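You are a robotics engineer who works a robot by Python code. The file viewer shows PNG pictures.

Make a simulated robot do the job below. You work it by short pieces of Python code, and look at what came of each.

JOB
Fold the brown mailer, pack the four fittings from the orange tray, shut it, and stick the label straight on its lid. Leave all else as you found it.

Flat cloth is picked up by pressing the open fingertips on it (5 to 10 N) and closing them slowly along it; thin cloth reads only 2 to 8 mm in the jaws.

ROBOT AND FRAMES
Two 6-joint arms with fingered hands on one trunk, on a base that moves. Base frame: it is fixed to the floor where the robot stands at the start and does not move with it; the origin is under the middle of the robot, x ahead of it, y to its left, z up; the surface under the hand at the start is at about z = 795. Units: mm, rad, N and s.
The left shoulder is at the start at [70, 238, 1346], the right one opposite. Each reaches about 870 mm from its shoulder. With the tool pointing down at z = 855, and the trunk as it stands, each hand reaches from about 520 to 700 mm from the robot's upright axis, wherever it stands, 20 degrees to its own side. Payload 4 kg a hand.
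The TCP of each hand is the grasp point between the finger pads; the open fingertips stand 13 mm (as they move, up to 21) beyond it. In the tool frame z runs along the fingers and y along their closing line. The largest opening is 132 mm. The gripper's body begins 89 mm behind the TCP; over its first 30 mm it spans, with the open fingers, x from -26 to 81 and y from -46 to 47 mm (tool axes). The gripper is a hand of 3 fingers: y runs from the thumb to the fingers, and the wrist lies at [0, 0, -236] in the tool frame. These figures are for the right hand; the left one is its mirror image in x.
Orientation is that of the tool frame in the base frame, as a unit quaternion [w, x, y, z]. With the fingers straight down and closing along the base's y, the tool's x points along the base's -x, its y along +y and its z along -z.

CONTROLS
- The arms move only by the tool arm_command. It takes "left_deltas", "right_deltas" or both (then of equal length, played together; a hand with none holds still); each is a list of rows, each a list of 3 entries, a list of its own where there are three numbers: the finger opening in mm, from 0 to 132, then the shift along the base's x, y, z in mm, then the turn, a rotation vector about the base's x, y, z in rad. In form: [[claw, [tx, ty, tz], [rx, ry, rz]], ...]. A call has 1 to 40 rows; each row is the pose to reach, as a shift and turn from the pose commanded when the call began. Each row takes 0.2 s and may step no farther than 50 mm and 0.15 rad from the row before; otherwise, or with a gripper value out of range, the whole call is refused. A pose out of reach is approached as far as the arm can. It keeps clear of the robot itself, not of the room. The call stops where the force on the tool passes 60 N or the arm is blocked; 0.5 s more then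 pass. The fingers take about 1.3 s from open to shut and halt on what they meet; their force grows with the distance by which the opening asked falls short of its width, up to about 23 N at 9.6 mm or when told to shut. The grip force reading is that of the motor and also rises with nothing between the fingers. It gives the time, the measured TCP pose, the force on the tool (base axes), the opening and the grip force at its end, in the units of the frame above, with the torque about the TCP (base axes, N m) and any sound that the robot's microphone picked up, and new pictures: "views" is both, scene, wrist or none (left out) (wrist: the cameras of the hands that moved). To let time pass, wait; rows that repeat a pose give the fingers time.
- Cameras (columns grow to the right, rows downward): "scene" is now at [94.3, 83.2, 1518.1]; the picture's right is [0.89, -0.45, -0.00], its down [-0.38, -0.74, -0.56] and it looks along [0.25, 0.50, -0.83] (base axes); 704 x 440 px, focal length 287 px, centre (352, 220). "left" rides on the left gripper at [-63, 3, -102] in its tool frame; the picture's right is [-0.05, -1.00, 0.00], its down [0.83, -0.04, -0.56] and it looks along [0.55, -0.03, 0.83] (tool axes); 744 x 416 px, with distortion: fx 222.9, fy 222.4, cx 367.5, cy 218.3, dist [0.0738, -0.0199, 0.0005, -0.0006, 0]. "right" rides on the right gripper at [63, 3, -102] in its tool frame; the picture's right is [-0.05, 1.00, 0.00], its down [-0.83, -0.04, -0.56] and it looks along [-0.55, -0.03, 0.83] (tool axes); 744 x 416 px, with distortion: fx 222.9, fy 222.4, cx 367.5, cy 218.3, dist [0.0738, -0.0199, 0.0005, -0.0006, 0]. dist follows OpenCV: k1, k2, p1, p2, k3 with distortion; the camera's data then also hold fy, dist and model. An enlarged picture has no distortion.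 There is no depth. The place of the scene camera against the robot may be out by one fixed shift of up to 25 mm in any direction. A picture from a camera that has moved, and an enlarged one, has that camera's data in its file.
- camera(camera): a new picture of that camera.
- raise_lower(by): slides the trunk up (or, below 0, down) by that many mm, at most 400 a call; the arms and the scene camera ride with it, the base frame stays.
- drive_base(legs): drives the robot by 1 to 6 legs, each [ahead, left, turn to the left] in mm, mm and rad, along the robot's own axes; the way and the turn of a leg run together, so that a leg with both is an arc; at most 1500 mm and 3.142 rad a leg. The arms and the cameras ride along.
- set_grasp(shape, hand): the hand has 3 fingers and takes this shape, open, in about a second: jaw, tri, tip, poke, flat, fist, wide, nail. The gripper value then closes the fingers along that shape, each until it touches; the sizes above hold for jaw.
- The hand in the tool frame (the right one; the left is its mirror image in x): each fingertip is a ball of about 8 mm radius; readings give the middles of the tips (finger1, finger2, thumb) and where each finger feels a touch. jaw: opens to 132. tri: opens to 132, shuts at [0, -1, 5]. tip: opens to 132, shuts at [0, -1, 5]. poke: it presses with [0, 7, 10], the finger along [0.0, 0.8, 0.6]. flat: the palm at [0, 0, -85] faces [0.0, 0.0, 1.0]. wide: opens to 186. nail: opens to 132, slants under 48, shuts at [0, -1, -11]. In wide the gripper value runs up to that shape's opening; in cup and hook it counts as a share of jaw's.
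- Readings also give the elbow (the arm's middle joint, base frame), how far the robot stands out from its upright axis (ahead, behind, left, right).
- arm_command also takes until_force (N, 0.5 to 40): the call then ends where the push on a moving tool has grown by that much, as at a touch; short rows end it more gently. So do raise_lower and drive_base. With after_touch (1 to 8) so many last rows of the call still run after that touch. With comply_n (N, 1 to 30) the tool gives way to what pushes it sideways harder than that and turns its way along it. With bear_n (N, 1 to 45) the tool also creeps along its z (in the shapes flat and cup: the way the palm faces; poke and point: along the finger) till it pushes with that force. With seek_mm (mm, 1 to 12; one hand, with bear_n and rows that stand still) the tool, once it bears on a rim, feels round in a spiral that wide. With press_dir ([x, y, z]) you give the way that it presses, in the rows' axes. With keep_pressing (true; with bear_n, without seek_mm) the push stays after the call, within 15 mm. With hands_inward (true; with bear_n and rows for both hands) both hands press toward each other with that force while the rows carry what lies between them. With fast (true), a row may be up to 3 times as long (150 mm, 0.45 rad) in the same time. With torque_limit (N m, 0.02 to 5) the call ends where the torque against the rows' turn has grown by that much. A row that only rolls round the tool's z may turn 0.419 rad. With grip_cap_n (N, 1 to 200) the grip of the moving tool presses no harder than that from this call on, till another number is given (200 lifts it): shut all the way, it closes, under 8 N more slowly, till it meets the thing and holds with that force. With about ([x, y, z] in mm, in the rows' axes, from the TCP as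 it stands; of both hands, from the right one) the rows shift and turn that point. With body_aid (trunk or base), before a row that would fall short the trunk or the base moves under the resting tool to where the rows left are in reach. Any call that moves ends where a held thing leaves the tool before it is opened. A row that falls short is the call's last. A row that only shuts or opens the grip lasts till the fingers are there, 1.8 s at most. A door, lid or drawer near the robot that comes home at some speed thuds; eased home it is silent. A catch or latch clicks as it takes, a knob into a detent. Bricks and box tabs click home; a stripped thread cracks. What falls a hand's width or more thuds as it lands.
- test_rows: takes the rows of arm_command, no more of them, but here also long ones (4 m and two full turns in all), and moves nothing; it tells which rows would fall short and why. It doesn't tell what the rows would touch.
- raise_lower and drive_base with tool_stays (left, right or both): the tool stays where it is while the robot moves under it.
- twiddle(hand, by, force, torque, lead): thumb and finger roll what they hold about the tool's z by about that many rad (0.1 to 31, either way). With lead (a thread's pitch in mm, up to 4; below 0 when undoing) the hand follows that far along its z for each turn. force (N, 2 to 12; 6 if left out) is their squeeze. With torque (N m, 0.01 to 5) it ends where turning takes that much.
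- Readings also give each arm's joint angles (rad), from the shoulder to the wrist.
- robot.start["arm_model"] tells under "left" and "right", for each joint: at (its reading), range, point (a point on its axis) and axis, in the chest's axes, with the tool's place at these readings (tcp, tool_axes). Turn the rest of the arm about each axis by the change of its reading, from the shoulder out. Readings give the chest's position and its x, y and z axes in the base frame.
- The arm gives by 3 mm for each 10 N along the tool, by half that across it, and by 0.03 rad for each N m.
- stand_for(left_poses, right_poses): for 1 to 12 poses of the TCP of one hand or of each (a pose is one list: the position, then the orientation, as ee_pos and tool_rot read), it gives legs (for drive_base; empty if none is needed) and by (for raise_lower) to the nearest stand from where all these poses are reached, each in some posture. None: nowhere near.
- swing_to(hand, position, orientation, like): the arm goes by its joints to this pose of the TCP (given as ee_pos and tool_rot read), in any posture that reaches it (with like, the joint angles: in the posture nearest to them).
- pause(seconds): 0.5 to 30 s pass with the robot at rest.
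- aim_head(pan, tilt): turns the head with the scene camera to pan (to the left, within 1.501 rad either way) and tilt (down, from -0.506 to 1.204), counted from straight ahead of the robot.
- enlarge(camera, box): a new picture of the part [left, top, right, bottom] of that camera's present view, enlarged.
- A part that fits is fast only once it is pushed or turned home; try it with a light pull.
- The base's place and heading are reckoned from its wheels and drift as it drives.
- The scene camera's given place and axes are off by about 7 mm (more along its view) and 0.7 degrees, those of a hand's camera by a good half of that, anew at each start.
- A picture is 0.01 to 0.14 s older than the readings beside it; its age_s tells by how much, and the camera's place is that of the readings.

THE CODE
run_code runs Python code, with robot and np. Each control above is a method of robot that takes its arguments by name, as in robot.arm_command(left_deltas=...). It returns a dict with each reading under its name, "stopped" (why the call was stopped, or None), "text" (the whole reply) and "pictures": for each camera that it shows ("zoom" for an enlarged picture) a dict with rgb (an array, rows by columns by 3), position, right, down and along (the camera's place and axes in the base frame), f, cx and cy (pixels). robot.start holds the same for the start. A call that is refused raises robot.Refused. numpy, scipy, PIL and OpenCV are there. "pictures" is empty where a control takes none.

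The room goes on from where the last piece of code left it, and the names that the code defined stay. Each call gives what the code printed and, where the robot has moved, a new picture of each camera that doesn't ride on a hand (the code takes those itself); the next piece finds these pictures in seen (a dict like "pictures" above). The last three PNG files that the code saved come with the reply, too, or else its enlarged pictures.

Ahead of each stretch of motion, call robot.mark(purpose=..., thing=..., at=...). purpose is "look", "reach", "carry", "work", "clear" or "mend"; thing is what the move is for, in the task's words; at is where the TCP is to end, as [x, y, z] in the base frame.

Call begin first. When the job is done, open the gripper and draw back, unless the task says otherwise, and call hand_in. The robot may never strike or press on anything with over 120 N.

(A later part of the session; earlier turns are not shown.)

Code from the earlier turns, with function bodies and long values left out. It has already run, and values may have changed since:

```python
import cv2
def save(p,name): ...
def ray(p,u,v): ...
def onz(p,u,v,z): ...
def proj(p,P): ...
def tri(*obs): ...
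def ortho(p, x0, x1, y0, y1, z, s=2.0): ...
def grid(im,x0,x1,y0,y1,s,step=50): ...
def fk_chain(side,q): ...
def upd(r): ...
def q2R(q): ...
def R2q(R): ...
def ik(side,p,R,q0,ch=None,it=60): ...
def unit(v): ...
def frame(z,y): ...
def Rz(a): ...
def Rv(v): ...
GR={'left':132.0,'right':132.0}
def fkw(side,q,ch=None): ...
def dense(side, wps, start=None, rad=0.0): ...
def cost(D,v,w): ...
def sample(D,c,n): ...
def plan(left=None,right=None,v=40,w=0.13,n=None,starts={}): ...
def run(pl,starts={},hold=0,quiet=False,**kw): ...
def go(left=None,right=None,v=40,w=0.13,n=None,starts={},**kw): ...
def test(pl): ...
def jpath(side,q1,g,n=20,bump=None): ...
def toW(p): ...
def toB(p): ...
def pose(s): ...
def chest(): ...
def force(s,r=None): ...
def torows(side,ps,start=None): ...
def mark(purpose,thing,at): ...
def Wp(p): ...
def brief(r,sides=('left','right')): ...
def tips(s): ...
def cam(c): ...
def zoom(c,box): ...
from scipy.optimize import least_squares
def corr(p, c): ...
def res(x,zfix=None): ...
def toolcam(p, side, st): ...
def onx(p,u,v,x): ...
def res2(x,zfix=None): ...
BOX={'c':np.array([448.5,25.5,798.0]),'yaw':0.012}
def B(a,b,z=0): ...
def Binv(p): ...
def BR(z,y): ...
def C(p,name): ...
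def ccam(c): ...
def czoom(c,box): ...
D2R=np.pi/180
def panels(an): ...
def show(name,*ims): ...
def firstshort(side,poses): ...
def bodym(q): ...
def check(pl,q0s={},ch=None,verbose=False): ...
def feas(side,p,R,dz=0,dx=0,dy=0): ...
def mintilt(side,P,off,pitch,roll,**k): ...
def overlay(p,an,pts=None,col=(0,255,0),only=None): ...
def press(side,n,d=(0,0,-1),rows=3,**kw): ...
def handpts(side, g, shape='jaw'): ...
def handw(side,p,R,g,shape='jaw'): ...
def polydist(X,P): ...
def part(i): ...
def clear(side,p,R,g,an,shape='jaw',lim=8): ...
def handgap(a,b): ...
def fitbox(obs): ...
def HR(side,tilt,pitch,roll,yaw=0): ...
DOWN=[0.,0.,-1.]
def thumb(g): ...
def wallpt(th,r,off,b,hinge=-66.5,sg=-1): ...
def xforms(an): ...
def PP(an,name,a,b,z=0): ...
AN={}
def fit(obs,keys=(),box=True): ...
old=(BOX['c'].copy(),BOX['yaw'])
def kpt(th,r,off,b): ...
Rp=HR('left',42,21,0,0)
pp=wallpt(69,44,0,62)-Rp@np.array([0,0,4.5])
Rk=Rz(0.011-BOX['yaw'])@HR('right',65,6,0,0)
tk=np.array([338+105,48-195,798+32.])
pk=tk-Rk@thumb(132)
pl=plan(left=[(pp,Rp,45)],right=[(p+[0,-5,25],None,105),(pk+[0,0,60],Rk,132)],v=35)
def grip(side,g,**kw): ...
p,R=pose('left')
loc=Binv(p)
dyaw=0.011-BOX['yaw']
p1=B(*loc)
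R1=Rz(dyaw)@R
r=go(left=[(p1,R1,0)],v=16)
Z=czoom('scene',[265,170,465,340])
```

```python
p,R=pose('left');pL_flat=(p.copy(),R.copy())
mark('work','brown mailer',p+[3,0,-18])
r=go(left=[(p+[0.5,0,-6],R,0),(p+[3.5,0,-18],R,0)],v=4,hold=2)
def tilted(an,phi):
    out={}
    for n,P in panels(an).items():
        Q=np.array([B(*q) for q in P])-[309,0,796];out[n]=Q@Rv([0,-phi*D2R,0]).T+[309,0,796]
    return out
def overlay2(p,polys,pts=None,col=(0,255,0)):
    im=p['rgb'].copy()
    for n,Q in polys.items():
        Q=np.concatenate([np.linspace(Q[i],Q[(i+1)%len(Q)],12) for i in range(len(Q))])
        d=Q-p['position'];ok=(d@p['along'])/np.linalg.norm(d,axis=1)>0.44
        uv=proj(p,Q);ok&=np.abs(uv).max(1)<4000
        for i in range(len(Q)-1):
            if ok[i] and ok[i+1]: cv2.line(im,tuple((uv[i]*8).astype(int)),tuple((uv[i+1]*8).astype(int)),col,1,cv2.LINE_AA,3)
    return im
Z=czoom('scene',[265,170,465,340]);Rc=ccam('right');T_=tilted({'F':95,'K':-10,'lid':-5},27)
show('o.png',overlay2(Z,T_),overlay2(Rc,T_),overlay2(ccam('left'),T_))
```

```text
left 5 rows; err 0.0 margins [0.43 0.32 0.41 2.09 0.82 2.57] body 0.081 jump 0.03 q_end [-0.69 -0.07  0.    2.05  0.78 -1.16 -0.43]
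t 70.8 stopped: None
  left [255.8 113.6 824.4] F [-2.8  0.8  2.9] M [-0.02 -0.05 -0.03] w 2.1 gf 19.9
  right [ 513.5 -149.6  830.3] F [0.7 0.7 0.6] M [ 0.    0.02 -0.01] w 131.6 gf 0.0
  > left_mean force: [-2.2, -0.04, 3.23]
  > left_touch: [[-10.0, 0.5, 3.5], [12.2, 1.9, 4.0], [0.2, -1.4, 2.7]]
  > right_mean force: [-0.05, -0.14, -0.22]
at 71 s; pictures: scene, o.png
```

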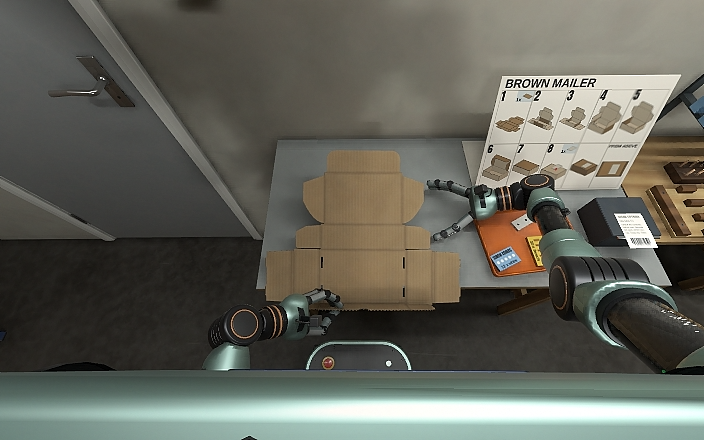

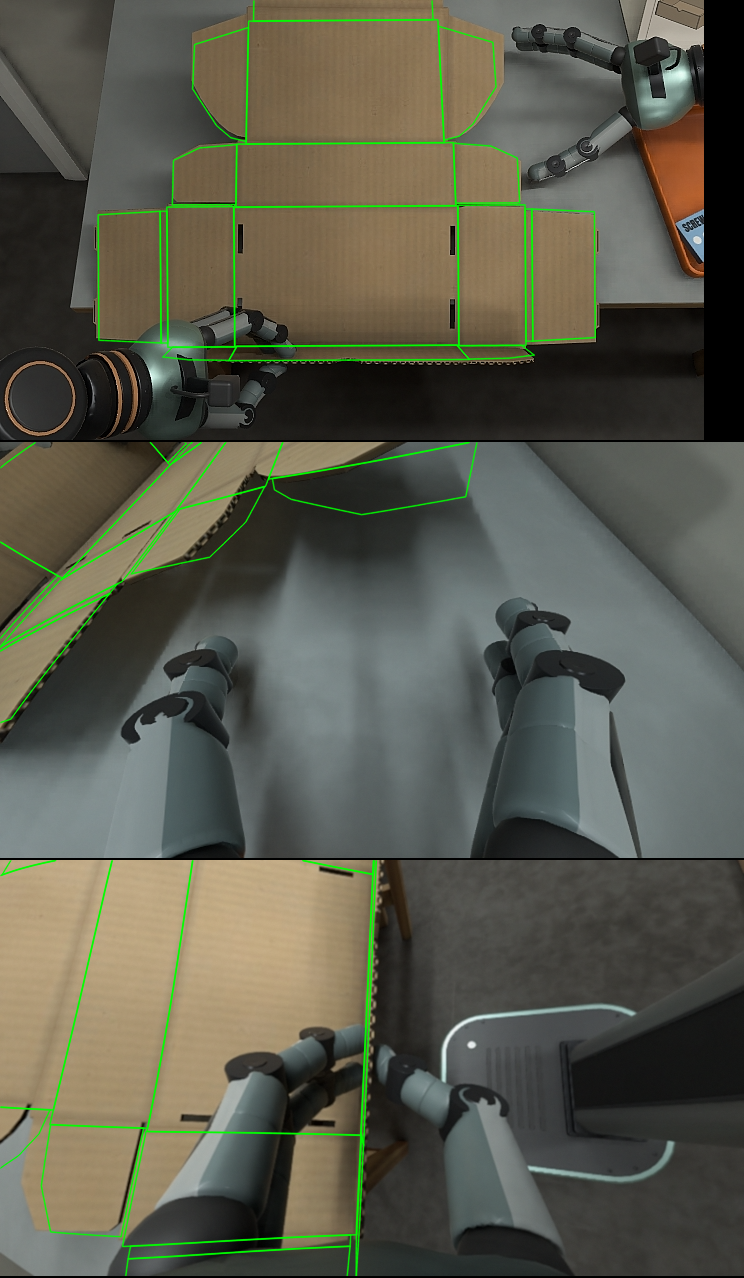

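```python
def clearW(side,p,R,g,polys,shape='jaw',lim=8):
    X,r=handw(side,p,R,g,shape);out={}
    for n,P in polys.items():
        d=polydist(X,P)-r-1.2;i=d.argmin()
        if d[i]<lim: out[n]=(round(float(d[i]),1),part(i))
    return out
T_=tilted({'F':95,'K':-3,'lid':-2},28)
Rk=HR('right',65,6,0,0)
w1=B(108,-170,13)-Rk@thumb(132);w2=B(106,-82,12)-Rk@thumb(132)
for w_ in(w1,(w1+w2)/2,w2): print(clearW('right',w_,Rk,132,T_),clear('right',w_,Rk,132,{'K':90}),feas('right',w_,Rk))
for K in(20,30,45,60): print(K,clear('right',w2,Rk,132,{'K':K}))
RLh=HR('left',38,22,90);pLh=B(-12,52,11)
print(feas('left',pLh,RLh),clear('left',pLh,RLh,0,{'F':69,'K':110}),clear('left',pLh,RLh,0,{'F':69,'K':125}))
for lid in(-40,-50,-60):print(lid,clear('left',pLh,RLh,0,{'F':69,'K':170,'lid':lid}))
for th,lid in((45,0),(60,0),(90,0),(120,0),(150,-30),(170,-55)):
    q=kpt(th,47,11,-82)-Rk@thumb(132);print(th,feas('right',q,Rk),clear('right',q,Rk,132,{'K':th,'lid':lid,'F':69}))
```

```text
{} {'table': (7.0, 'thtip')} (np.True_, array([ 0.61,  0.24,  0.  ,  0.39,  1.31, -1.52, -0.7 ]))
{} {'table': (6.5, 'thtip')} (np.True_, array([ 0.51,  0.17,  0.  ,  0.59,  1.3 , -1.49, -0.59]))
{'dR': (7.9, 'cam')} {'table': (6.0, 'thtip')} (np.True_, array([ 0.46,  0.1 ,  0.  ,  0.68,  1.25, -1.44, -0.52]))
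20 {'K': (-9.0, 'thtip'), 'lid': (6.0, 'f1mid'), 'eKR': (-2.9, 'thmid'), 'dR': (-5.8, 'f1prox'), 'table': (6.0, 'thtip')}
30 {'K': (-10.2, 'thmid'), 'lid': (6.6, 'thmid'), 'eKR': (-10.9, 'thmid'), 'dR': (-1.7, 'f1prox'), 'table': (6.0, 'thtip')}
45 {'K': (1.0, 'thmid'), 'eKR': (-2.1, 'thprox'), 'dR': (-2.6, 'cam'), 'table': (6.0, 'thtip')}
60 {'dR': (7.4, 'cam'), 'table': (6.0, 'thtip')}
(np.False_, array([-0.49, -0.17,  0.  ,  1.92,  0.59, -1.19, -1.95])) {'base': (-6.1, 'thtip'), 'F': (1.6, 'cam'), 'eFL': (-0.7, 'cam'), 'oL': (6.7, 'thmid'), 'table': (-2.9, 'thtip')} {'base': (-6.1, 'thtip'), 'F': (1.6, 'cam'), 'lid': (7.7, 'body'), 'eFL': (-0.7, 'cam'), 'dL': (-7.8, 'wrist'), 'oL': (6.7, 'thmid'), 'table': (-2.9, 'thtip')}
-40 {'base': (-6.1, 'thtip'), 'F': (1.6, 'cam'), 'K': (0.8, 'f1tip'), 'lid': (-13.6, 'f2prox'), 'T': (1.9, 'body'), 'eFL': (-0.7, 'cam'), 'dL': (-19.4, 'body'), 'oL': (6.7, 'thmid'), 'table': (-2.9, 'thtip')}
-50 {'base': (-6.1, 'thtip'), 'F': (1.6, 'cam'), 'K': (0.8, 'f1tip'), 'lid': (-19.0, 'body'), 'T': (-4.2, 'body'), 'eFL': (-0.7, 'cam'), 'dL': (-27.4, 'body'), 'oL': (6.7, 'thmid'), 'table': (-2.9, 'thtip')}
-60 {'base': (-6.1, 'thtip'), 'F': (1.6, 'cam'), 'K': (0.8, 'f1tip'), 'lid': (-6.3, 'body'), 'T': (4.4, 'body'), 'eFL': (-0.7, 'cam'), 'dL': (-9.4, 'body'), 'oL': (6.7, 'thmid'), 'table': (-2.9, 'thtip')}
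45 (np.True_, array([ 0.43,  0.11,  0.  ,  0.77,  1.25, -1.46, -0.46])) {'K': (-7.4, 'thmid'), 'lid': (0.3, 'thmid'), 'eKR': (-8.3, 'thmid'), 'dR': (-3.3, 'thmid')}
60 (np.True_, array([ 0.37,  0.11,  0.  ,  0.9 ,  1.25, -1.48, -0.4 ])) {'K': (-5.3, 'thmid'), 'lid': (-0.4, 'thmid'), 'eKR': (-5.1, 'thmid'), 'dR': (-3.1, 'cam')}
90 (np.True_, array([ 0.27,  0.12,  0.  ,  1.09,  1.26, -1.5 , -0.32])) {'K': (-1.5, 'thmid'), 'lid': (0.8, 'thmid'), 'eKR': (-0.0, 'thmid'), 'dR': (2.2, 'thmid')}
120 (np.True_, array([ 0.18,  0.13,  0.  ,  1.2 ,  1.27, -1.5 , -0.29])) {'K': (2.7, 'thtip'), 'lid': (4.5, 'thmid'), 'eKR': (3.8, 'thmid'), 'dR': (5.6, 'thmid')}
150 (np.True_, array([ 0.12,  0.14,  0.  ,  1.24,  1.28, -1.49, -0.31])) {'K': (2.3, 'thtip'), 'eKR': (7.2, 'thmid')}
170 (np.True_, array([ 0.1 ,  0.13,  0.  ,  1.21,  1.28, -1.48, -0.35])) {'K': (2.0, 'thtip')}
at 71 s; pictures: none, as the robot has not moved
```

```python
w1=B(112,-170,13)-Rk@thumb(132);w2=B(113,-86,11)-Rk@thumb(132)
mark('reach','brown mailer back wall',w2)
r=go(right=[(w1,Rk,132),(w2,Rk,132)],v=22)
mark('work','brown mailer',pL_flat[0]+[0,0,-6])
r=go(left=[(pL_flat[0]+[0.5,0,-6],pL_flat[1],0)],v=4,hold=2)
Z=czoom('scene',[265,170,465,340]);Rc=ccam('right');T_=tilted({'F':79,'K':15},10)
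show('o.png',overlay2(Z,T_),overlay2(Rc,T_),overlay2(ccam('left'),T_))
```

```text
right 6 rows; err 0.0 margins [1.66 0.51 0.31 1.53 0.47 2.29] body 0.316 jump 0.2 q_end [ 0.51  0.11  0.    0.59  1.25 -1.43 -0.56]
t 73.0 stopped: None
  left [255.9 113.6 824.4] F [-1.6 -0.3  1.9] M [ 0.   -0.03  0.04] w 1.8 gf 20.0
  right [526.4 -39.7 819.4] F [-0.7 -0.1 -0.1] M [-0.01  0.04 -0.02] w 131.6 gf 0.0
  > left_touch: [[-10.8, 1.6, 3.8], [12.0, 2.2, 4.6], [-0.2, -1.1, 3.0]]
left 4 rows; err 0.0 margins [0.44 0.32 0.42 2.09 0.82 2.58] body 0.081 jump 0.01 q_end [-0.71 -0.08  0.    2.1   0.76 -1.19 -0.42]
t 74.3 stopped: None
  left [252.3 113.1 835.1] F [ 0.4 -0.4 -0.2] M [-0.03 -0.   -0.06] w 0.2 gf 19.7
  right [526.5 -40.1 819.3] F [ 0.8  1.  -0.2] M [ 0.01 -0.    0.02] w 131.5 gf 0.1
  > left_mean force: [-0.12, 0.32, -0.16]
  > left_touch: [[-11.2, 0.8, 5.4], [12.0, 1.6, 5.3], [-0.3, -1.1, 2.9]]
  > right_mean force: [0.37, -0.16, -0.3]
  > right_touch: [[21.2, 32.7, -82.9], -, -]
at 74 s; pictures: scene, o.png
```

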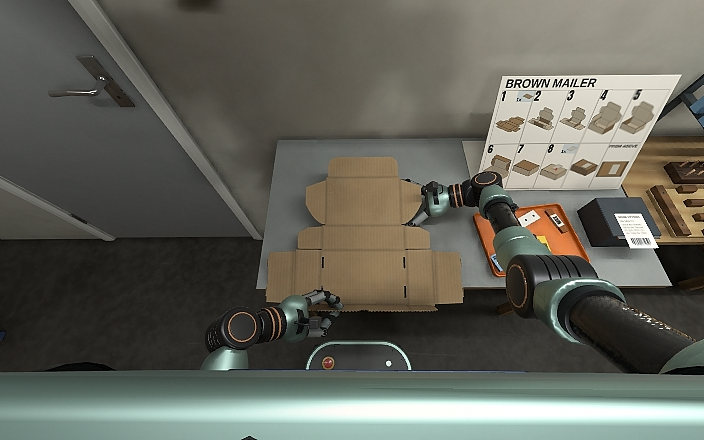

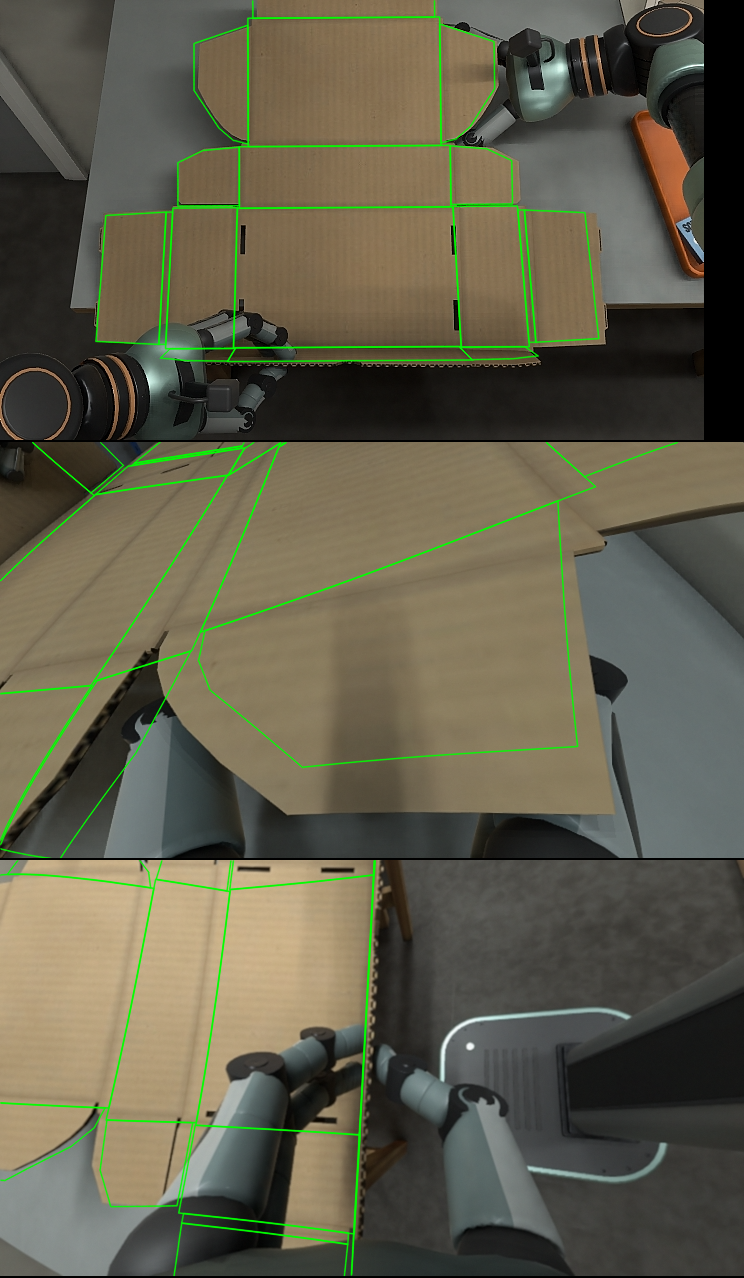

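```python
p,R=pose('left')
mark('clear','brown mailer front wall',p+[0,0,-3])
r=run(plan(left=[(p+[0,0,-3],R,0)],v=4),quiet=True)
r=grip('left',36)
Z=czoom('scene',[265,170,465,340]);Rc=ccam('right');T_=tilted({'F':69,'K':0},15)
show('o.png',overlay2(Z,T_),overlay2(Rc,T_),overlay2(ccam('left'),T_))
```

```text
t 76.5 stopped: None
  left [252.6 113.  832.4] F [ 0.8 -0.6  1.1] M [ 0.03 -0.01  0.03] w 36.0 gf 0.0
  > left_mean force: [-0.27, 0.2, -0.21]
  > right_mean force: [0.26, 0.15, -0.35]
at 76 s; pictures: scene, o.png
```

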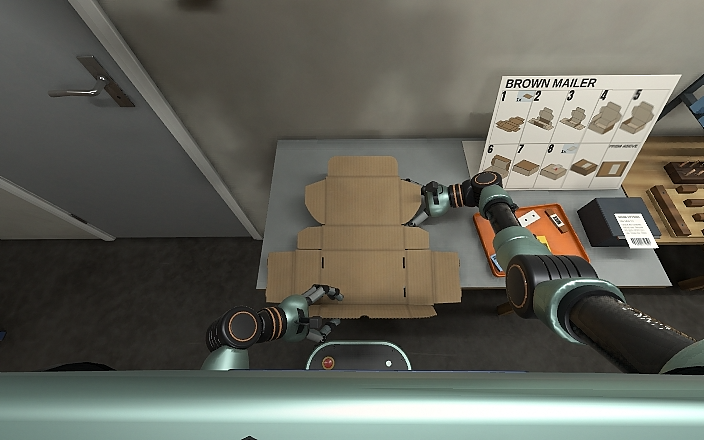

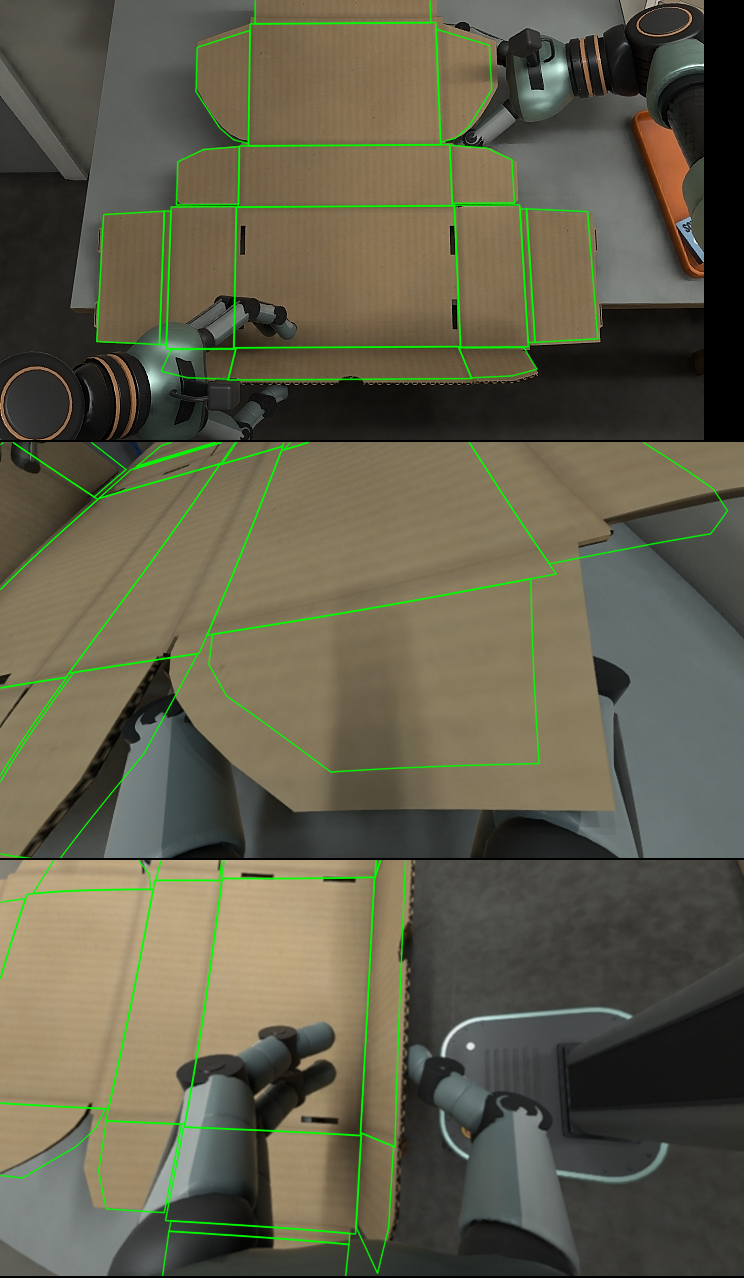

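```python
RLh=HR('left',41,17,90);pLh=B(-8,52,14)
p,R=pose('left')
Rm=HR('left',41,17,45)
lw=[(p+[-6,14,42],R,40),(B(-40,70,88),Rm,15),(pLh+[-3,8,45],RLh,0),(pLh+[0,0,16],RLh,0)]
pl=plan(left=lw,v=30);check(pl)
T_=tilted({'F':69,'K':0},15)
for q in pl['left']: print(q[0],clearW('left',*q,T_))
print(clear('left',pLh,RLh,0,{'F':69,'K':110}),feas('left',pLh,RLh))
```

```text
left 15 rows; err 0.0 margins [0.4  0.26 0.27 2.09 0.57 1.16] body 0.022 jump 0.13 q_end [-0.44 -0.14  0.    1.95  0.63 -1.33 -1.84]
[248.78 121.97 859.23] {'F': (4.0, 'thtip')}
[250.26 126.34 875.24] {}
[258.66 124.77 877.16] {}
[267.07 123.2  879.09] {}
[275.47 121.63 881.01] {}
[283.87 120.05 882.94] {}
[292.28 118.48 884.86] {}
[299.12 116.93 884.13] {}
[303.71 115.41 879.56] {}
[308.31 113.89 874.99] {}
[312.91 112.38 870.43] {}
[317.51 110.86 865.86] {}
[322.1  109.34 861.3 ] {}
[326.6  107.46 855.38] {}
[329.43  99.91 828.  ] {'base': (5.8, 'thtip')}
{'base': (-3.5, 'thtip'), 'F': (2.8, 'cam'), 'eFL': (-1.9, 'cam'), 'oL': (7.4, 'thmid'), 'table': (-0.3, 'thtip')} (np.True_, array([-0.43, -0.13,  0.  ,  1.9 ,  0.65, -1.29, -1.86]))
at 76 s; pictures: none, as the robot has not moved
```

```python
RLh=HR('left',41,15,90)
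lw=[(p+[-6,14,42],R,40),(B(-40,70,88),Rm,15),(pLh+[-3,8,45],RLh,0),(pLh+[0,0,18],RLh,0)]
mark('reach','brown mailer base',pLh)
r=go(left=lw,v=30)
mark('work','brown mailer base',pLh)
r=run(plan(left=[(pLh+[0,0,-8],RLh,0)],v=3),until_force=12)
r=press('left',20,keep_pressing=True)
AN.update(K=35)
Z=czoom('scene',[265,170,465,340]);Rc=ccam('right')
show('o.png',overlay(Z,AN),overlay(Rc,AN),overlay(ccam('left'),AN))
```

```text
left 15 rows; err 0.0 margins [0.4  0.26 0.27 2.09 0.57 1.2 ] body 0.022 jump 0.13 q_end [-0.42 -0.14  0.    1.95  0.62 -1.37 -1.8 ]
t 79.9 stopped: None
  left [329.  100.4 828.9] F [-0.1 -0.1  0.5] M [ 0.   -0.03 -0.01] w 0.0 gf 20.1
  right [526.1 -40.4 819.4] F [0.6 0.3 0. ] M [-0.01 -0.02  0.04] w 131.2 gf 0.1
  > right_touch: [-, -, [8.2, -68.1, -25.5]]
t 82.3 stopped: stopped in row 9 (left hand): the force on the tool changed by as much as was asked; the commanded pose now lies on the row's line, as far along as the tool got
  left [328.4 100.1 812.1] F [-0.8 -0.1  4.5] M [-0.03  0.02 -0.03] w 0.0 gf 8.1
  right [525.8 -40.2 819.8] F [ 0.3  0.  -0.3] M [ 0.01 -0.09  0.07] w 131.2 gf 0.1
  > left_touch: [-, -, [-0.1, 0.0, 5.6]]
  > right_touch: [-, -, [7.3, -71.1, -24.3]]
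t 83.2 stopped: None
  left [331.3 100.2 810.8] F [-2.4  4.3 16.6] M [-0.04  0.11 -0.06] w 0.0 gf 5.0
  right [525.7 -40.1 820.7] F [ 1.2 -1.6 -2.5] M [ 0.06 -0.12  0.1 ] w 131.4 gf 0.1
  > left_mean force: [-2.11, 2.83, 12.42]
  > left_touch: [[-13.8, 5.6, 10.1], -, [-2.5, -0.5, 5.0]]
  > right_mean force: [0.78, -0.86, -2.11]
  > right_touch: [-, -, [6.1, -69.9, -23.3]]
at 83 s; pictures: scene, o.png
```

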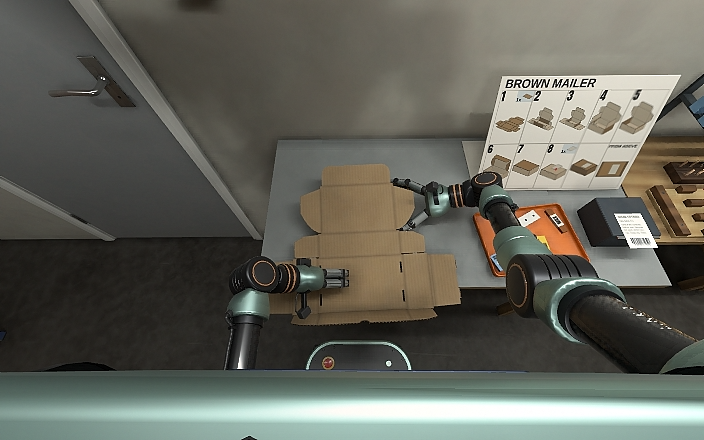

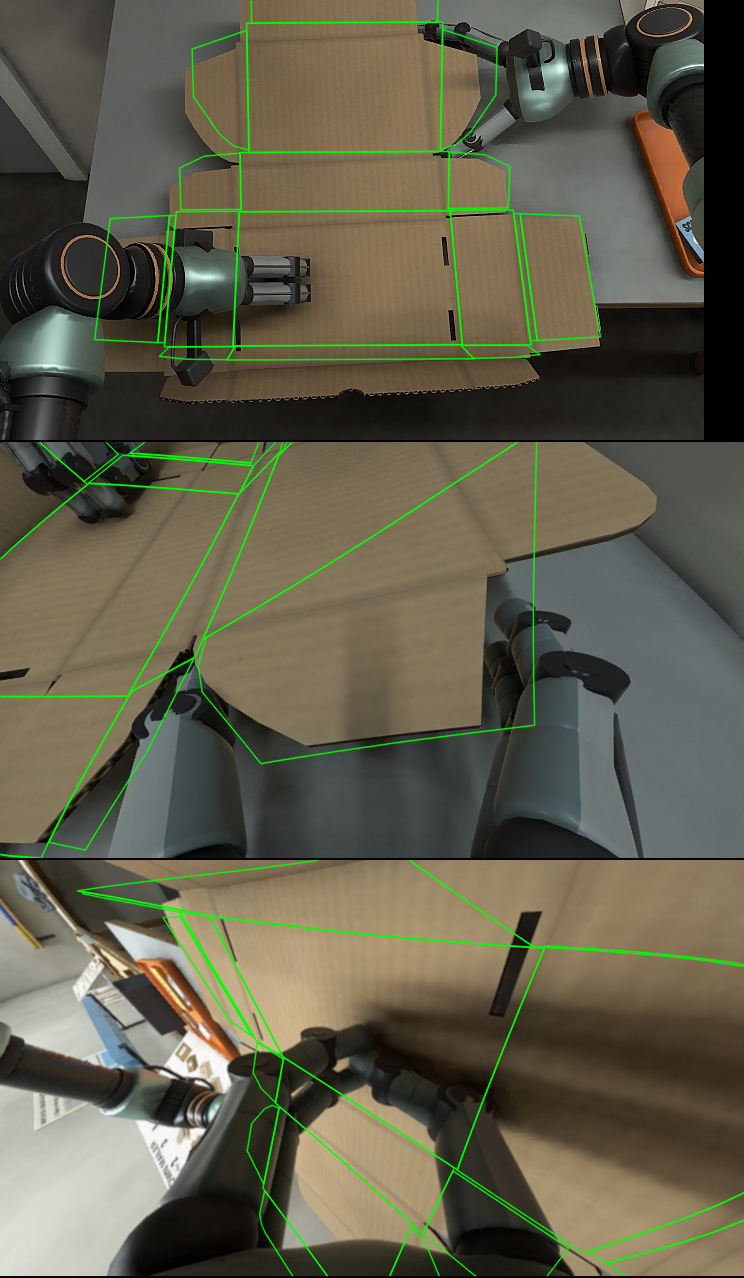

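```python
def fit6(obs,keys=()):
    def f(x):
        an=dict(AN);an.update(zip(keys,x[6:]));T=xforms(an);Rb=Rz(x[3]/100)@Rv([x[4]/100,x[5]/100,0]);r=[]
        for p,u,v,n,a,b in obs:
            o,d=ray(p,u,v);e=x[:3]+Rb@(T[n][0]@np.array([a,b,0.])+T[n][1])-o;r+=list(e-d*(e@d))
        return np.array(r)
    s=least_squares(f,np.r_[BOX['c'],BOX['yaw']*100,0,0,[AN.get(k,0) for k in keys]])
    print('c',s.x[:3],'yaw,roll,pitch deg',s.x[3:6]*.573,dict(zip(keys,s.x[6:].round())),np.linalg.norm(s.fun.reshape(-1,3),axis=1).round(1));return s.x
Lc=ccam('left')
ob=[(Z,445.5,251,'base',35,-100.5),(Z,452,325,'base',-35,-100.5),(Z,600,345,'iR',-60,-237),(Z,339,391,'F',-128.5,11),(Z,363,390,'F',-128.5,-11),(Z,539,378,'eFR',-112,-166),(Z,161,397,'eFL',-112,166),
(Z,233,166,'K',127.5,105),(Z,236,41,'lid',256,96),(Z,510,212,'eKR',69,-166),(Rc,507,127,'lid',256,-96),(Rc,481,283,'dR',231,-150),(Rc,309,304,'dR',184,-150),(Rc,194,194,'K',127.5,-96),(Lc,516,104,'base',-35,100.5),(Z,185,69,'dL',231,150)]
x6=fit6(ob,['F','K','lid'])
print(tips('left'))
```

```text
c [321.    49.07 799.68] yaw,roll,pitch deg [  2.95  -0.52 -13.31] {'F': np.float64(72.0), 'K': np.float64(-0.0), 'lid': np.float64(3.0)} [0.7 0.5 1.3 1.9 2.6 2.2 3.  0.7 3.6 0.9 3.2 2.9 2.5 2.4 4.4 2. ]
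[[319.62  92.27 807.46]
 [342.84  92.85 813.89]
 [330.7   98.23 811.09]]
at 83 s; pictures: none, as the robot has not moved
```

```python
p,R=pose('left')
R1=Rv([0,8*D2R,0])@R
mark('mend','brown mailer base',p+[22,0,0])
r=go(left=[(p+[22,0,0],R1,0)],v=4,w=0.03,bear_n=14,press_dir=DOWN,keep_pressing=True,hold=2)
Z=czoom('scene',[265,170,465,340]);Rc=ccam('right');Lc=ccam('left')
BOX['c'][:2]=[325,49];BOX['yaw']=0.05
show('o.png',overlay(Z,AN),overlay(Rc,AN),overlay(Lc,AN));print(tips('left'))
```

```text
left 6 rows; err 0.0 margins [0.77 0.29 0.65 2.21 0.56 1.19] body 0.046 jump 0.03 q_end [-0.27 -0.1   0.    1.79  0.63 -1.45 -1.69]
t 85.0 stopped: None
  left [348.9  98.9 810.6] F [-7.6  0.1 13.7] M [-0.07  0.07 -0.03] w 0.0 gf 5.1
  right [526.1 -38.6 820.2] F [ 2.7 -1.1 -3.4] M [ 0.06 -0.32  0.09] w 131.3 gf 0.1
  > left_mean force: [-7.82, -1.05, 13.76]
  > left_touch: [-, -, [-0.9, -0.1, 5.7]]
  > right_mean force: [2.43, 0.31, -4.74]
  > right_touch: [-, -, [7.6, -73.6, -20.7]]
[[336.69  89.02 809.4 ]
 [360.96  89.88 812.72]
 [349.1   97.2  812.29]]
at 85 s; pictures: scene, o.png
```

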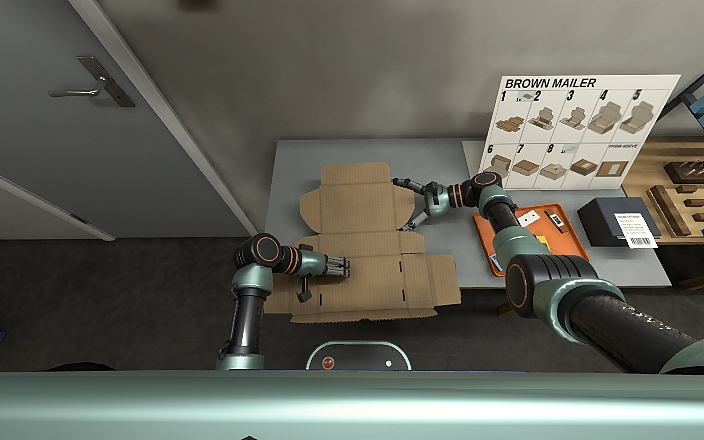

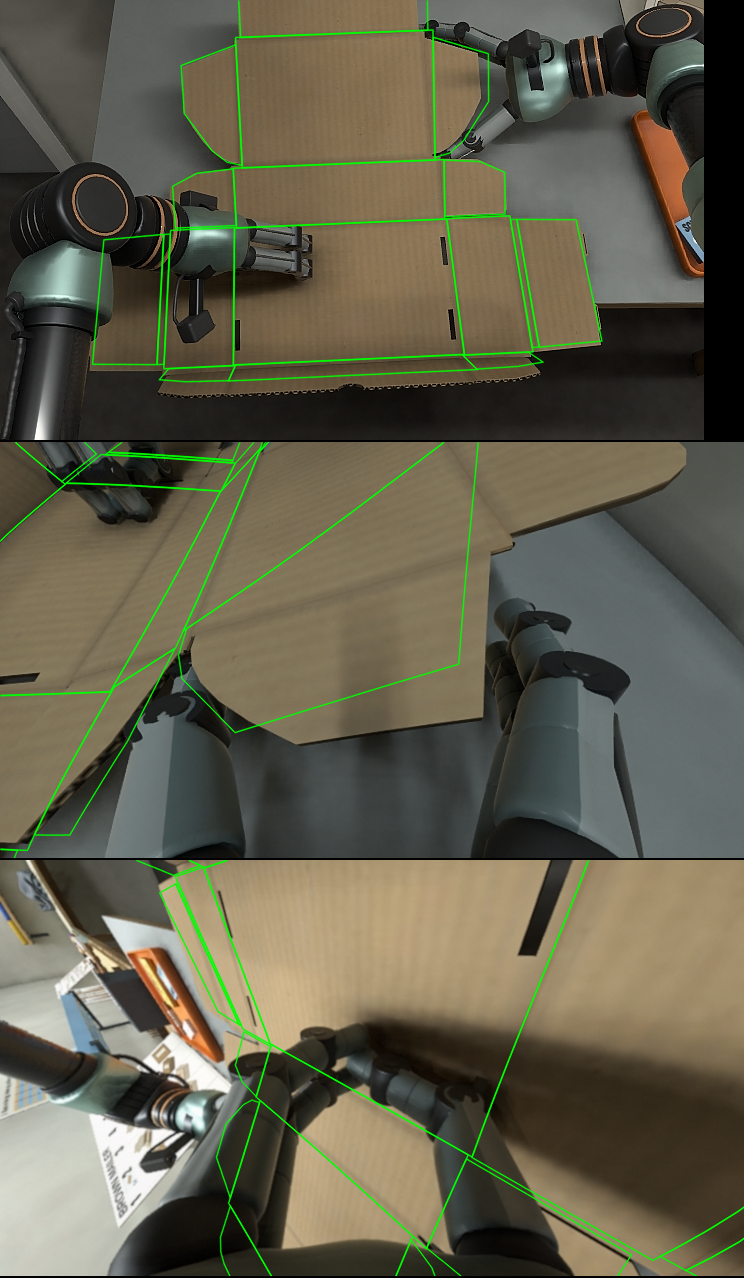

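```python
ob=[(Z,444,251,'base',35,-100.5),(Z,451.5,324,'base',-35,-100.5),(Z,237.5,335,'base',-35,100.5),(Z,601,344,'iR',-60,-237),(Z,339,388,'F',-128.5,11),(Z,364,387,'F',-128.5,-11),(Z,541,374,'eFR',-112,-166),(Z,159,394,'eFL',-112,166),
(Z,234,37,'lid',256,96),(Z,507,214,'eKR',69,-166),(Rc,514,103,'lid',256,-96),(Rc,483,276,'dR',231,-150),(Rc,299,302,'dR',184,-150),(Rc,194,195,'K',127.5,-96),(Lc,528,95,'base',-21.5,100.5)]
x6=fit6(ob,['F','K','lid'])
p,R=pose('right');print('touch',p+R@np.array([7.6,-73.6,-20.7]),Binv(p+R@np.array([7.6,-73.6,-20.7])))
a=czoom('right',[60,130,300,300]);b=czoom('scene',[375,205,455,260])
show('o.png',a['rgb'],b['rgb'])
```

```text
c [319.91  50.04 804.99] yaw,roll,pitch deg [ 3.04  0.65 -8.52] {'F': np.float64(71.0), 'K': np.float64(7.0), 'lid': np.float64(5.0)} [0.8 0.7 1.  2.  1.4 1.8 1.1 2.2 3.4 0.8 2.2 1.7 1.5 2.5 2.6]
touch [451.36 -54.87 827.42] [ 121.01 -110.05   29.42]
at 85 s; pictures: o.png
```

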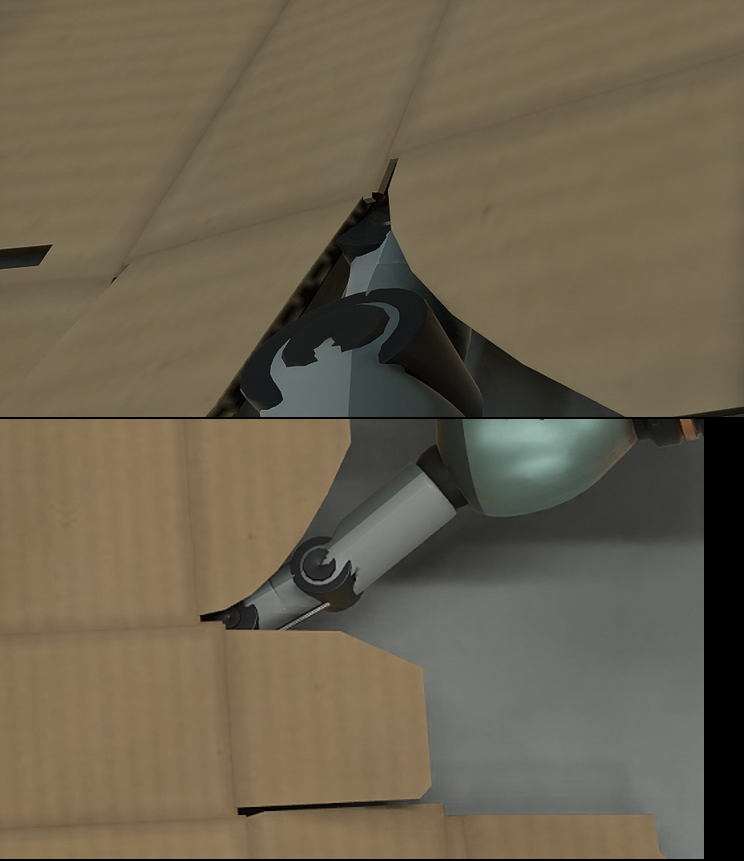

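```python
mark('work','brown mailer base',pose('left')[0])
r=press('left',28,rows=6,keep_pressing=True)
Z=czoom('scene',[265,170,465,340]);Rc=ccam('right');Lc=ccam('left')
BOX['c'][:2]=[320,50];BOX['yaw']=0.053;AN.update(K=26,F=70)
show('o.png',overlay(Z,AN),overlay(Rc,AN),overlay(Lc,AN));print(tips('left'))
```

```text
t 86.8 stopped: None
  left [349.7  99.9 805.7] F [-6.8  2.4 24.9] M [-0.26  0.32 -0.13] w 0.0 gf 4.6
  right [525.  -39.1 819.6] F [ 0.5 -0.8 -6. ] M [ 0.09 -0.41  0.05] w 131.0 gf 0.1
  > left_mean force: [-7.67, 0.98, 22.84]
  > left_touch: [[-14.6, 6.3, 13.3], -, [-2.0, 0.8, 4.2]]
  > right_mean force: [1.82, -0.09, -5.17]
  > right_touch: [-, -, [7.8, -76.3, -19.0]]
[[336.83  90.73 806.45]
 [361.83  90.91 807.88]
 [349.93  98.18 807.41]]
at 87 s; pictures: scene, o.png
```

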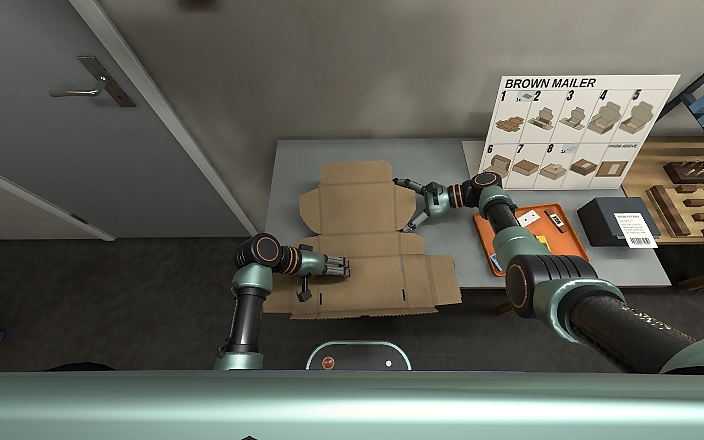

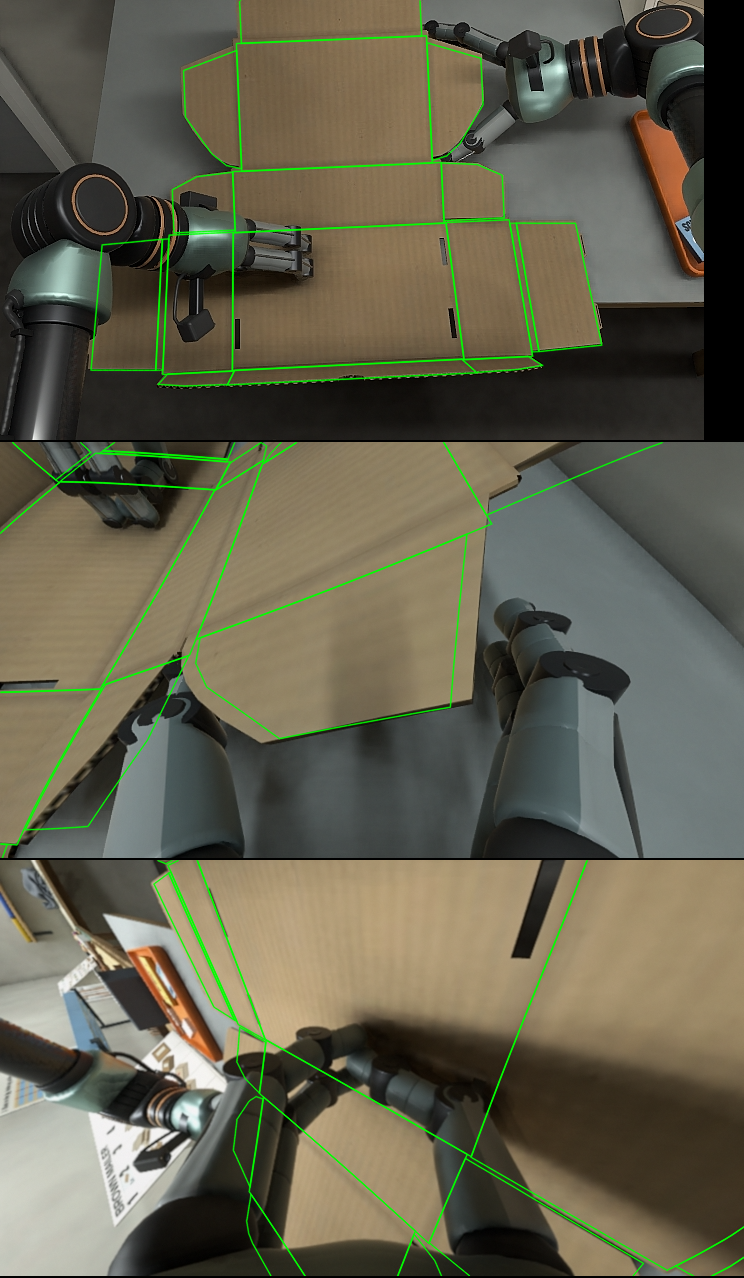

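```python
ob=[(Z,443,252,'base',35,-100.5),(Z,451.5,323,'base',-35,-100.5),(Z,237.5,334,'base',-35,100.5),(Z,602,345,'iR',-60,-237),(Z,542,366,'eFR',-112,-166),(Z,158,385,'eFL',-112,166),
(Z,504,217,'eKR',69,-166),(Rc,520,38,'lid',256,-96),(Rc,473,257,'dR',231,-150),(Rc,263,301,'dR',184,-150),(Rc,186,197,'K',127.5,-96),(Lc,522,98,'base',-21.5,100.5)]
fit(ob,['F','K','lid','dR'])
p,R=pose('right');print(Binv(tips('right')[2]),clear('right',p,R,132,AN))
Rk=HR('right',65,4,0,-3)
def solveoff(th,r,b,R,names=('K','lid','eKR'),g=132,side='right',extra={}):
    for off in np.arange(4,40,.5):
        q=kpt(th,r,off,b)-R@thumb(g);c=clear(side,q,R,g,dict(K=th,**extra),lim=50)
        if all(c.get(n,(9,))[0]>=0 for n in names): return off,q,c
path=[]
for th,r_,b in((36,57,-90),(45,55,-86),(55,54,-82),(68,54,-78),(82,54,-74),(98,54,-70)):
    off,q,c=solveoff(th,r_,b,Rk);path.append((q,Rk,132));print(th,off,Binv(q+Rk@thumb(132)),{k:v for k,v in c.items() if v[0]<6})
pL,RL_=pose('left')
for th in(85,92,98,105): print(th,clear('left',pL,RL_,0,{'K':th,'F':70}))
check(plan(right=path,v=8))
```

```text
box [321.82  49.58 798.  ] 0.049 {'F': 67, 'K': 30, 'lid': -1, 'dR': -1} res [0.6 0.8 2.3 1.2 0.8 0.7 0.7 4.2 3.5 1.1 1.8 2.6]
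[123.1  -91.96  10.21] {'K': (1.0, 'thmid'), 'lid': (5.9, 'thtip'), 'eKR': (-2.0, 'thmid'), 'dR': (0.4, 'thmid'), 'table': (5.2, 'thtip')}
36 18.0 [123.19 -90.    18.94] {'K': (0.7, 'thmid'), 'lid': (4.5, 'thtip'), 'eKR': (0.4, 'thmid'), 'dR': (-1.6, 'thmid')}
45 17.0 [117.41 -86.    26.87] {'K': (0.1, 'thmid'), 'lid': (2.5, 'thmid'), 'eKR': (0.2, 'thmid'), 'dR': (-1.0, 'thmid')}
55 16.0 [110.58 -82.    35.06] {'K': (0.1, 'thmid'), 'lid': (0.7, 'thmid'), 'eKR': (1.1, 'thmid'), 'dR': (0.5, 'thmid')}
68 14.5 [100.17 -78.    44.64] {'K': (0.2, 'thmid'), 'lid': (0.2, 'thmid'), 'eKR': (2.7, 'thmid'), 'dR': (0.4, 'thmid')}
82 12.5 [ 86.39 -74.    51.73] {'K': (0.1, 'thmid'), 'lid': (0.0, 'thmid'), 'eKR': (4.8, 'thmid'), 'dR': (1.0, 'thmid')}
98 10.5 [ 69.38 -70.    54.94] {'K': (0.3, 'thmid'), 'lid': (0.3, 'thmid'), 'dR': (3.2, 'thmid')}
85 {'base': (-10.2, 'thmid'), 'oL': (1.9, 'thprox'), 'table': (-7.0, 'thmid')}
92 {'base': (-10.2, 'thmid'), 'dL': (1.8, 'wrist'), 'oL': (1.9, 'thprox'), 'table': (-7.0, 'thmid')}
98 {'base': (-10.2, 'thmid'), 'lid': (3.9, 'body'), 'dL': (-11.3, 'wrist'), 'oL': (1.9, 'thprox'), 'table': (-7.0, 'thmid')}
105 {'base': (-10.2, 'thmid'), 'K': (2.3, 'f1mid'), 'lid': (-7.5, 'f1prox'), 'eKL': (4.6, 'body'), 'dL': (-26.8, 'wrist'), 'oL': (1.9, 'thprox'), 'table': (-7.0, 'thmid')}
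right 11 rows; err 0.0 margins [1.41 0.48 0.42 1.65 0.42 2.4 ] body 0.237 jump 0.21 q_end [ 0.26  0.08  0.    1.12  1.2  -1.59 -0.29]
at 87 s; pictures: none, as the robot has not moved
```

```python
path=[]
for th,r_,b in((36,57,-90),(45,56,-86),(55,56,-82),(68,58,-78),(80,60,-74),(90,62,-70)):
    off,q,c=solveoff(th,r_,b,Rk);path.append((q,Rk,132))
mark('work','brown mailer back wall',path[-1][0])
r=go(right=path[:3],v=7,hold=2)
r=go(right=path[3:],v=8,hold=2)
Z=czoom('scene',[265,170,465,340]);Rc=ccam('right');Lc=ccam('left');AN.update(K=90,lid=0,dR=0)
show('o.png',overlay(Z,AN),overlay(Rc,AN),overlay(Lc,AN))
```

```text
right 5 rows; err 0.0 margins [1.63 0.48 0.42 1.65 0.47 2.41] body 0.281 jump 0.18 q_end [ 0.48  0.08  0.    0.73  1.19 -1.54 -0.45]
t 88.3 stopped: None
  left [350.1  99.8 805.1] F [-5.2  3.4 26.6] M [-0.25  0.35 -0.13] w 0.0 gf 5.2
  right [512.8 -22.5 844.3] F [ 4.4 -2.2 -1.8] M [ 0.08 -0.18  0.26] w 129.9 gf 0.1
  > left_mean force: [-5.47, 2.77, 26.52]
  > left_touch: [[-15.3, 8.7, 12.8], -, [-2.3, 0.5, 3.7]]
  > right_mean force: [3.84, -0.85, -2.79]
  > right_touch: [-, -, [5.5, -77.0, -19.5]]
right 6 rows; err 0.0 margins [1.44 0.48 0.79 1.67 0.41 2.6 ] body 0.236 jump 0.07 q_end [ 0.29  0.08  0.    1.11  1.2  -1.59 -0.28]
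t 90.0 stopped: None
  left [350.2  99.8 805.1] F [-5.7  3.4 26. ] M [-0.3   0.35 -0.1 ] w 0.0 gf 5.2
  right [479.3 -12.6 867.1] F [ 4.   0.2 -1. ] M [ 0.01 -0.04  0.05] w 131.1 gf 0.1
  > left_mean force: [-4.9, 2.33, 26.57]
  > left_touch: [[-16.0, 8.0, 13.1], -, [-1.1, 0.6, 4.3]]
  > right_mean force: [3.23, -0.14, -0.93]
  > right_touch: [-, -, [3.8, -82.2, 4.1]]
at 90 s; pictures: scene, o.png
```

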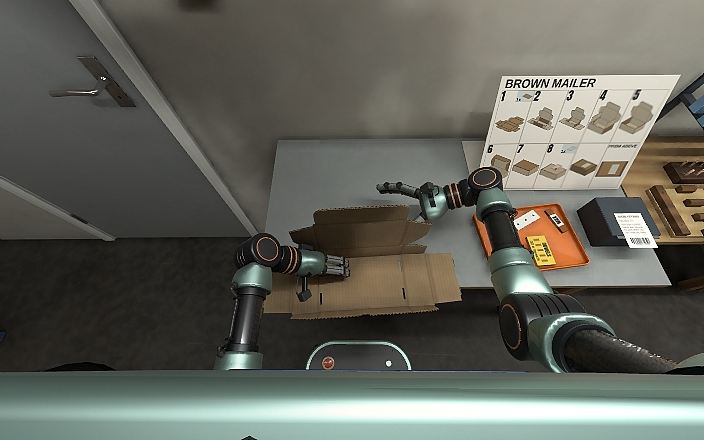

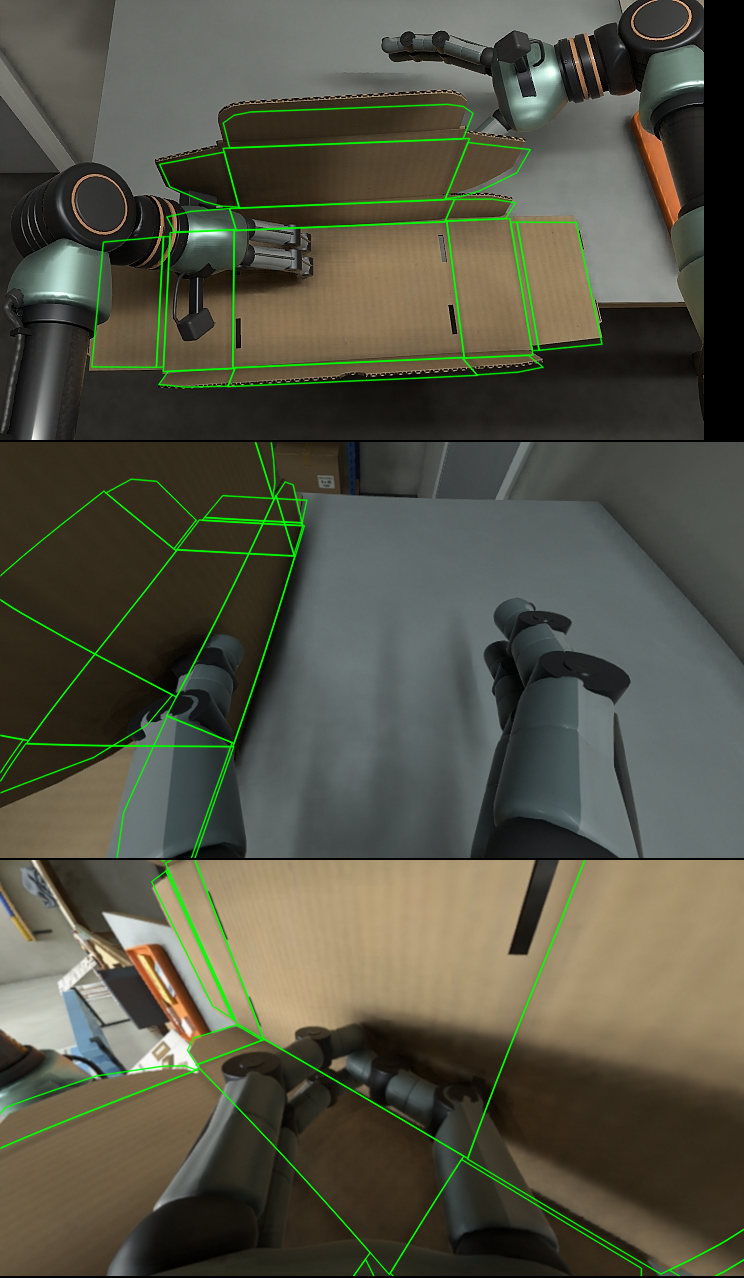

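```python
Rk2=HR('right',65,4,0,-3)
back=[]
for th,r_,b in((72,64,-74),(56,68,-82),(38,74,-96)):
    off,q,c=solveoff(th,r_,b,Rk2,names=('K','lid','eKR','dR'));back.append((q,Rk2,132));print(th,off,Binv(q+Rk2@thumb(132)),{k:v for k,v in c.items() if v[0]<6})
RL2=HR('left',34,6,90);pL2=B(30,186,11)
print(feas('left',pL2,RL2),[{k:v for k,v in clear('left',pL2,RL2,0,{'K':th,'F':68},lim=10).items() if k[0] in 'Kled'} for th in(90,110,130,150,168)])
mark('clear','brown mailer back wall',back[-1][0])
r=go(right=back,v=14)
p,R=pose('left')
mark('reach','brown mailer side panel',pL2)
r=go(left=[(p+[0,0,22],None,0),(pL2+[0,0,16],RL2,0),(pL2+[0,0,7],RL2,0)],v=25)
AN.update(K=43)
Z=czoom('scene',[265,170,465,340]);Rc=ccam('right');Lc=ccam('left')
show('o.png',overlay(Z,AN),overlay(Rc,AN),overlay(Lc,AN))
```

```text
72 14.0 [ 99.59 -74.    56.54] {'K': (4.4, 'thtip'), 'lid': (0.2, 'thmid'), 'dR': (1.1, 'thmid')}
56 16.0 [117.79 -82.    47.43] {'lid': (0.8, 'thmid'), 'dR': (0.3, 'thmid')}
38 21.5 [138.05 -96.    28.62] {'dR': (0.3, 'thprox')}
(np.True_, array([-0.32,  0.31,  0.  ,  1.84,  0.89, -1.36, -1.55])) [{}, {'eKL': (3.9, 'f1mid')}, {'eKL': (-3.3, 'f1mid')}, {'eKL': (0.9, 'f1tip')}, {'eKL': (2.4, 'f2tip')}]
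   right 5 [539.1  -35.88 833.66] [ 0.8   0.09  0.    0.13  1.19 -1.45 -0.72] 3.2 0.388
right 6 rows; err 3.2 margins [1.49 0.48 0.1  1.67 0.42 2.28] body 0.236 jump 0.38 q_end [ 0.8   0.09  0.    0.13  1.19 -1.45 -0.72]
Traceback (most recent call last):
  File "code60", line 9, in <module>
    r=go(right=back,v=14)
  File "code9", line 67, in go
    if not check(pl): raise Exception('IK')
                      ^^^^^^^^^^^^^^^^^^^^^
Exception: IK
at 90 s; pictures: none, as the robot has not moved
```

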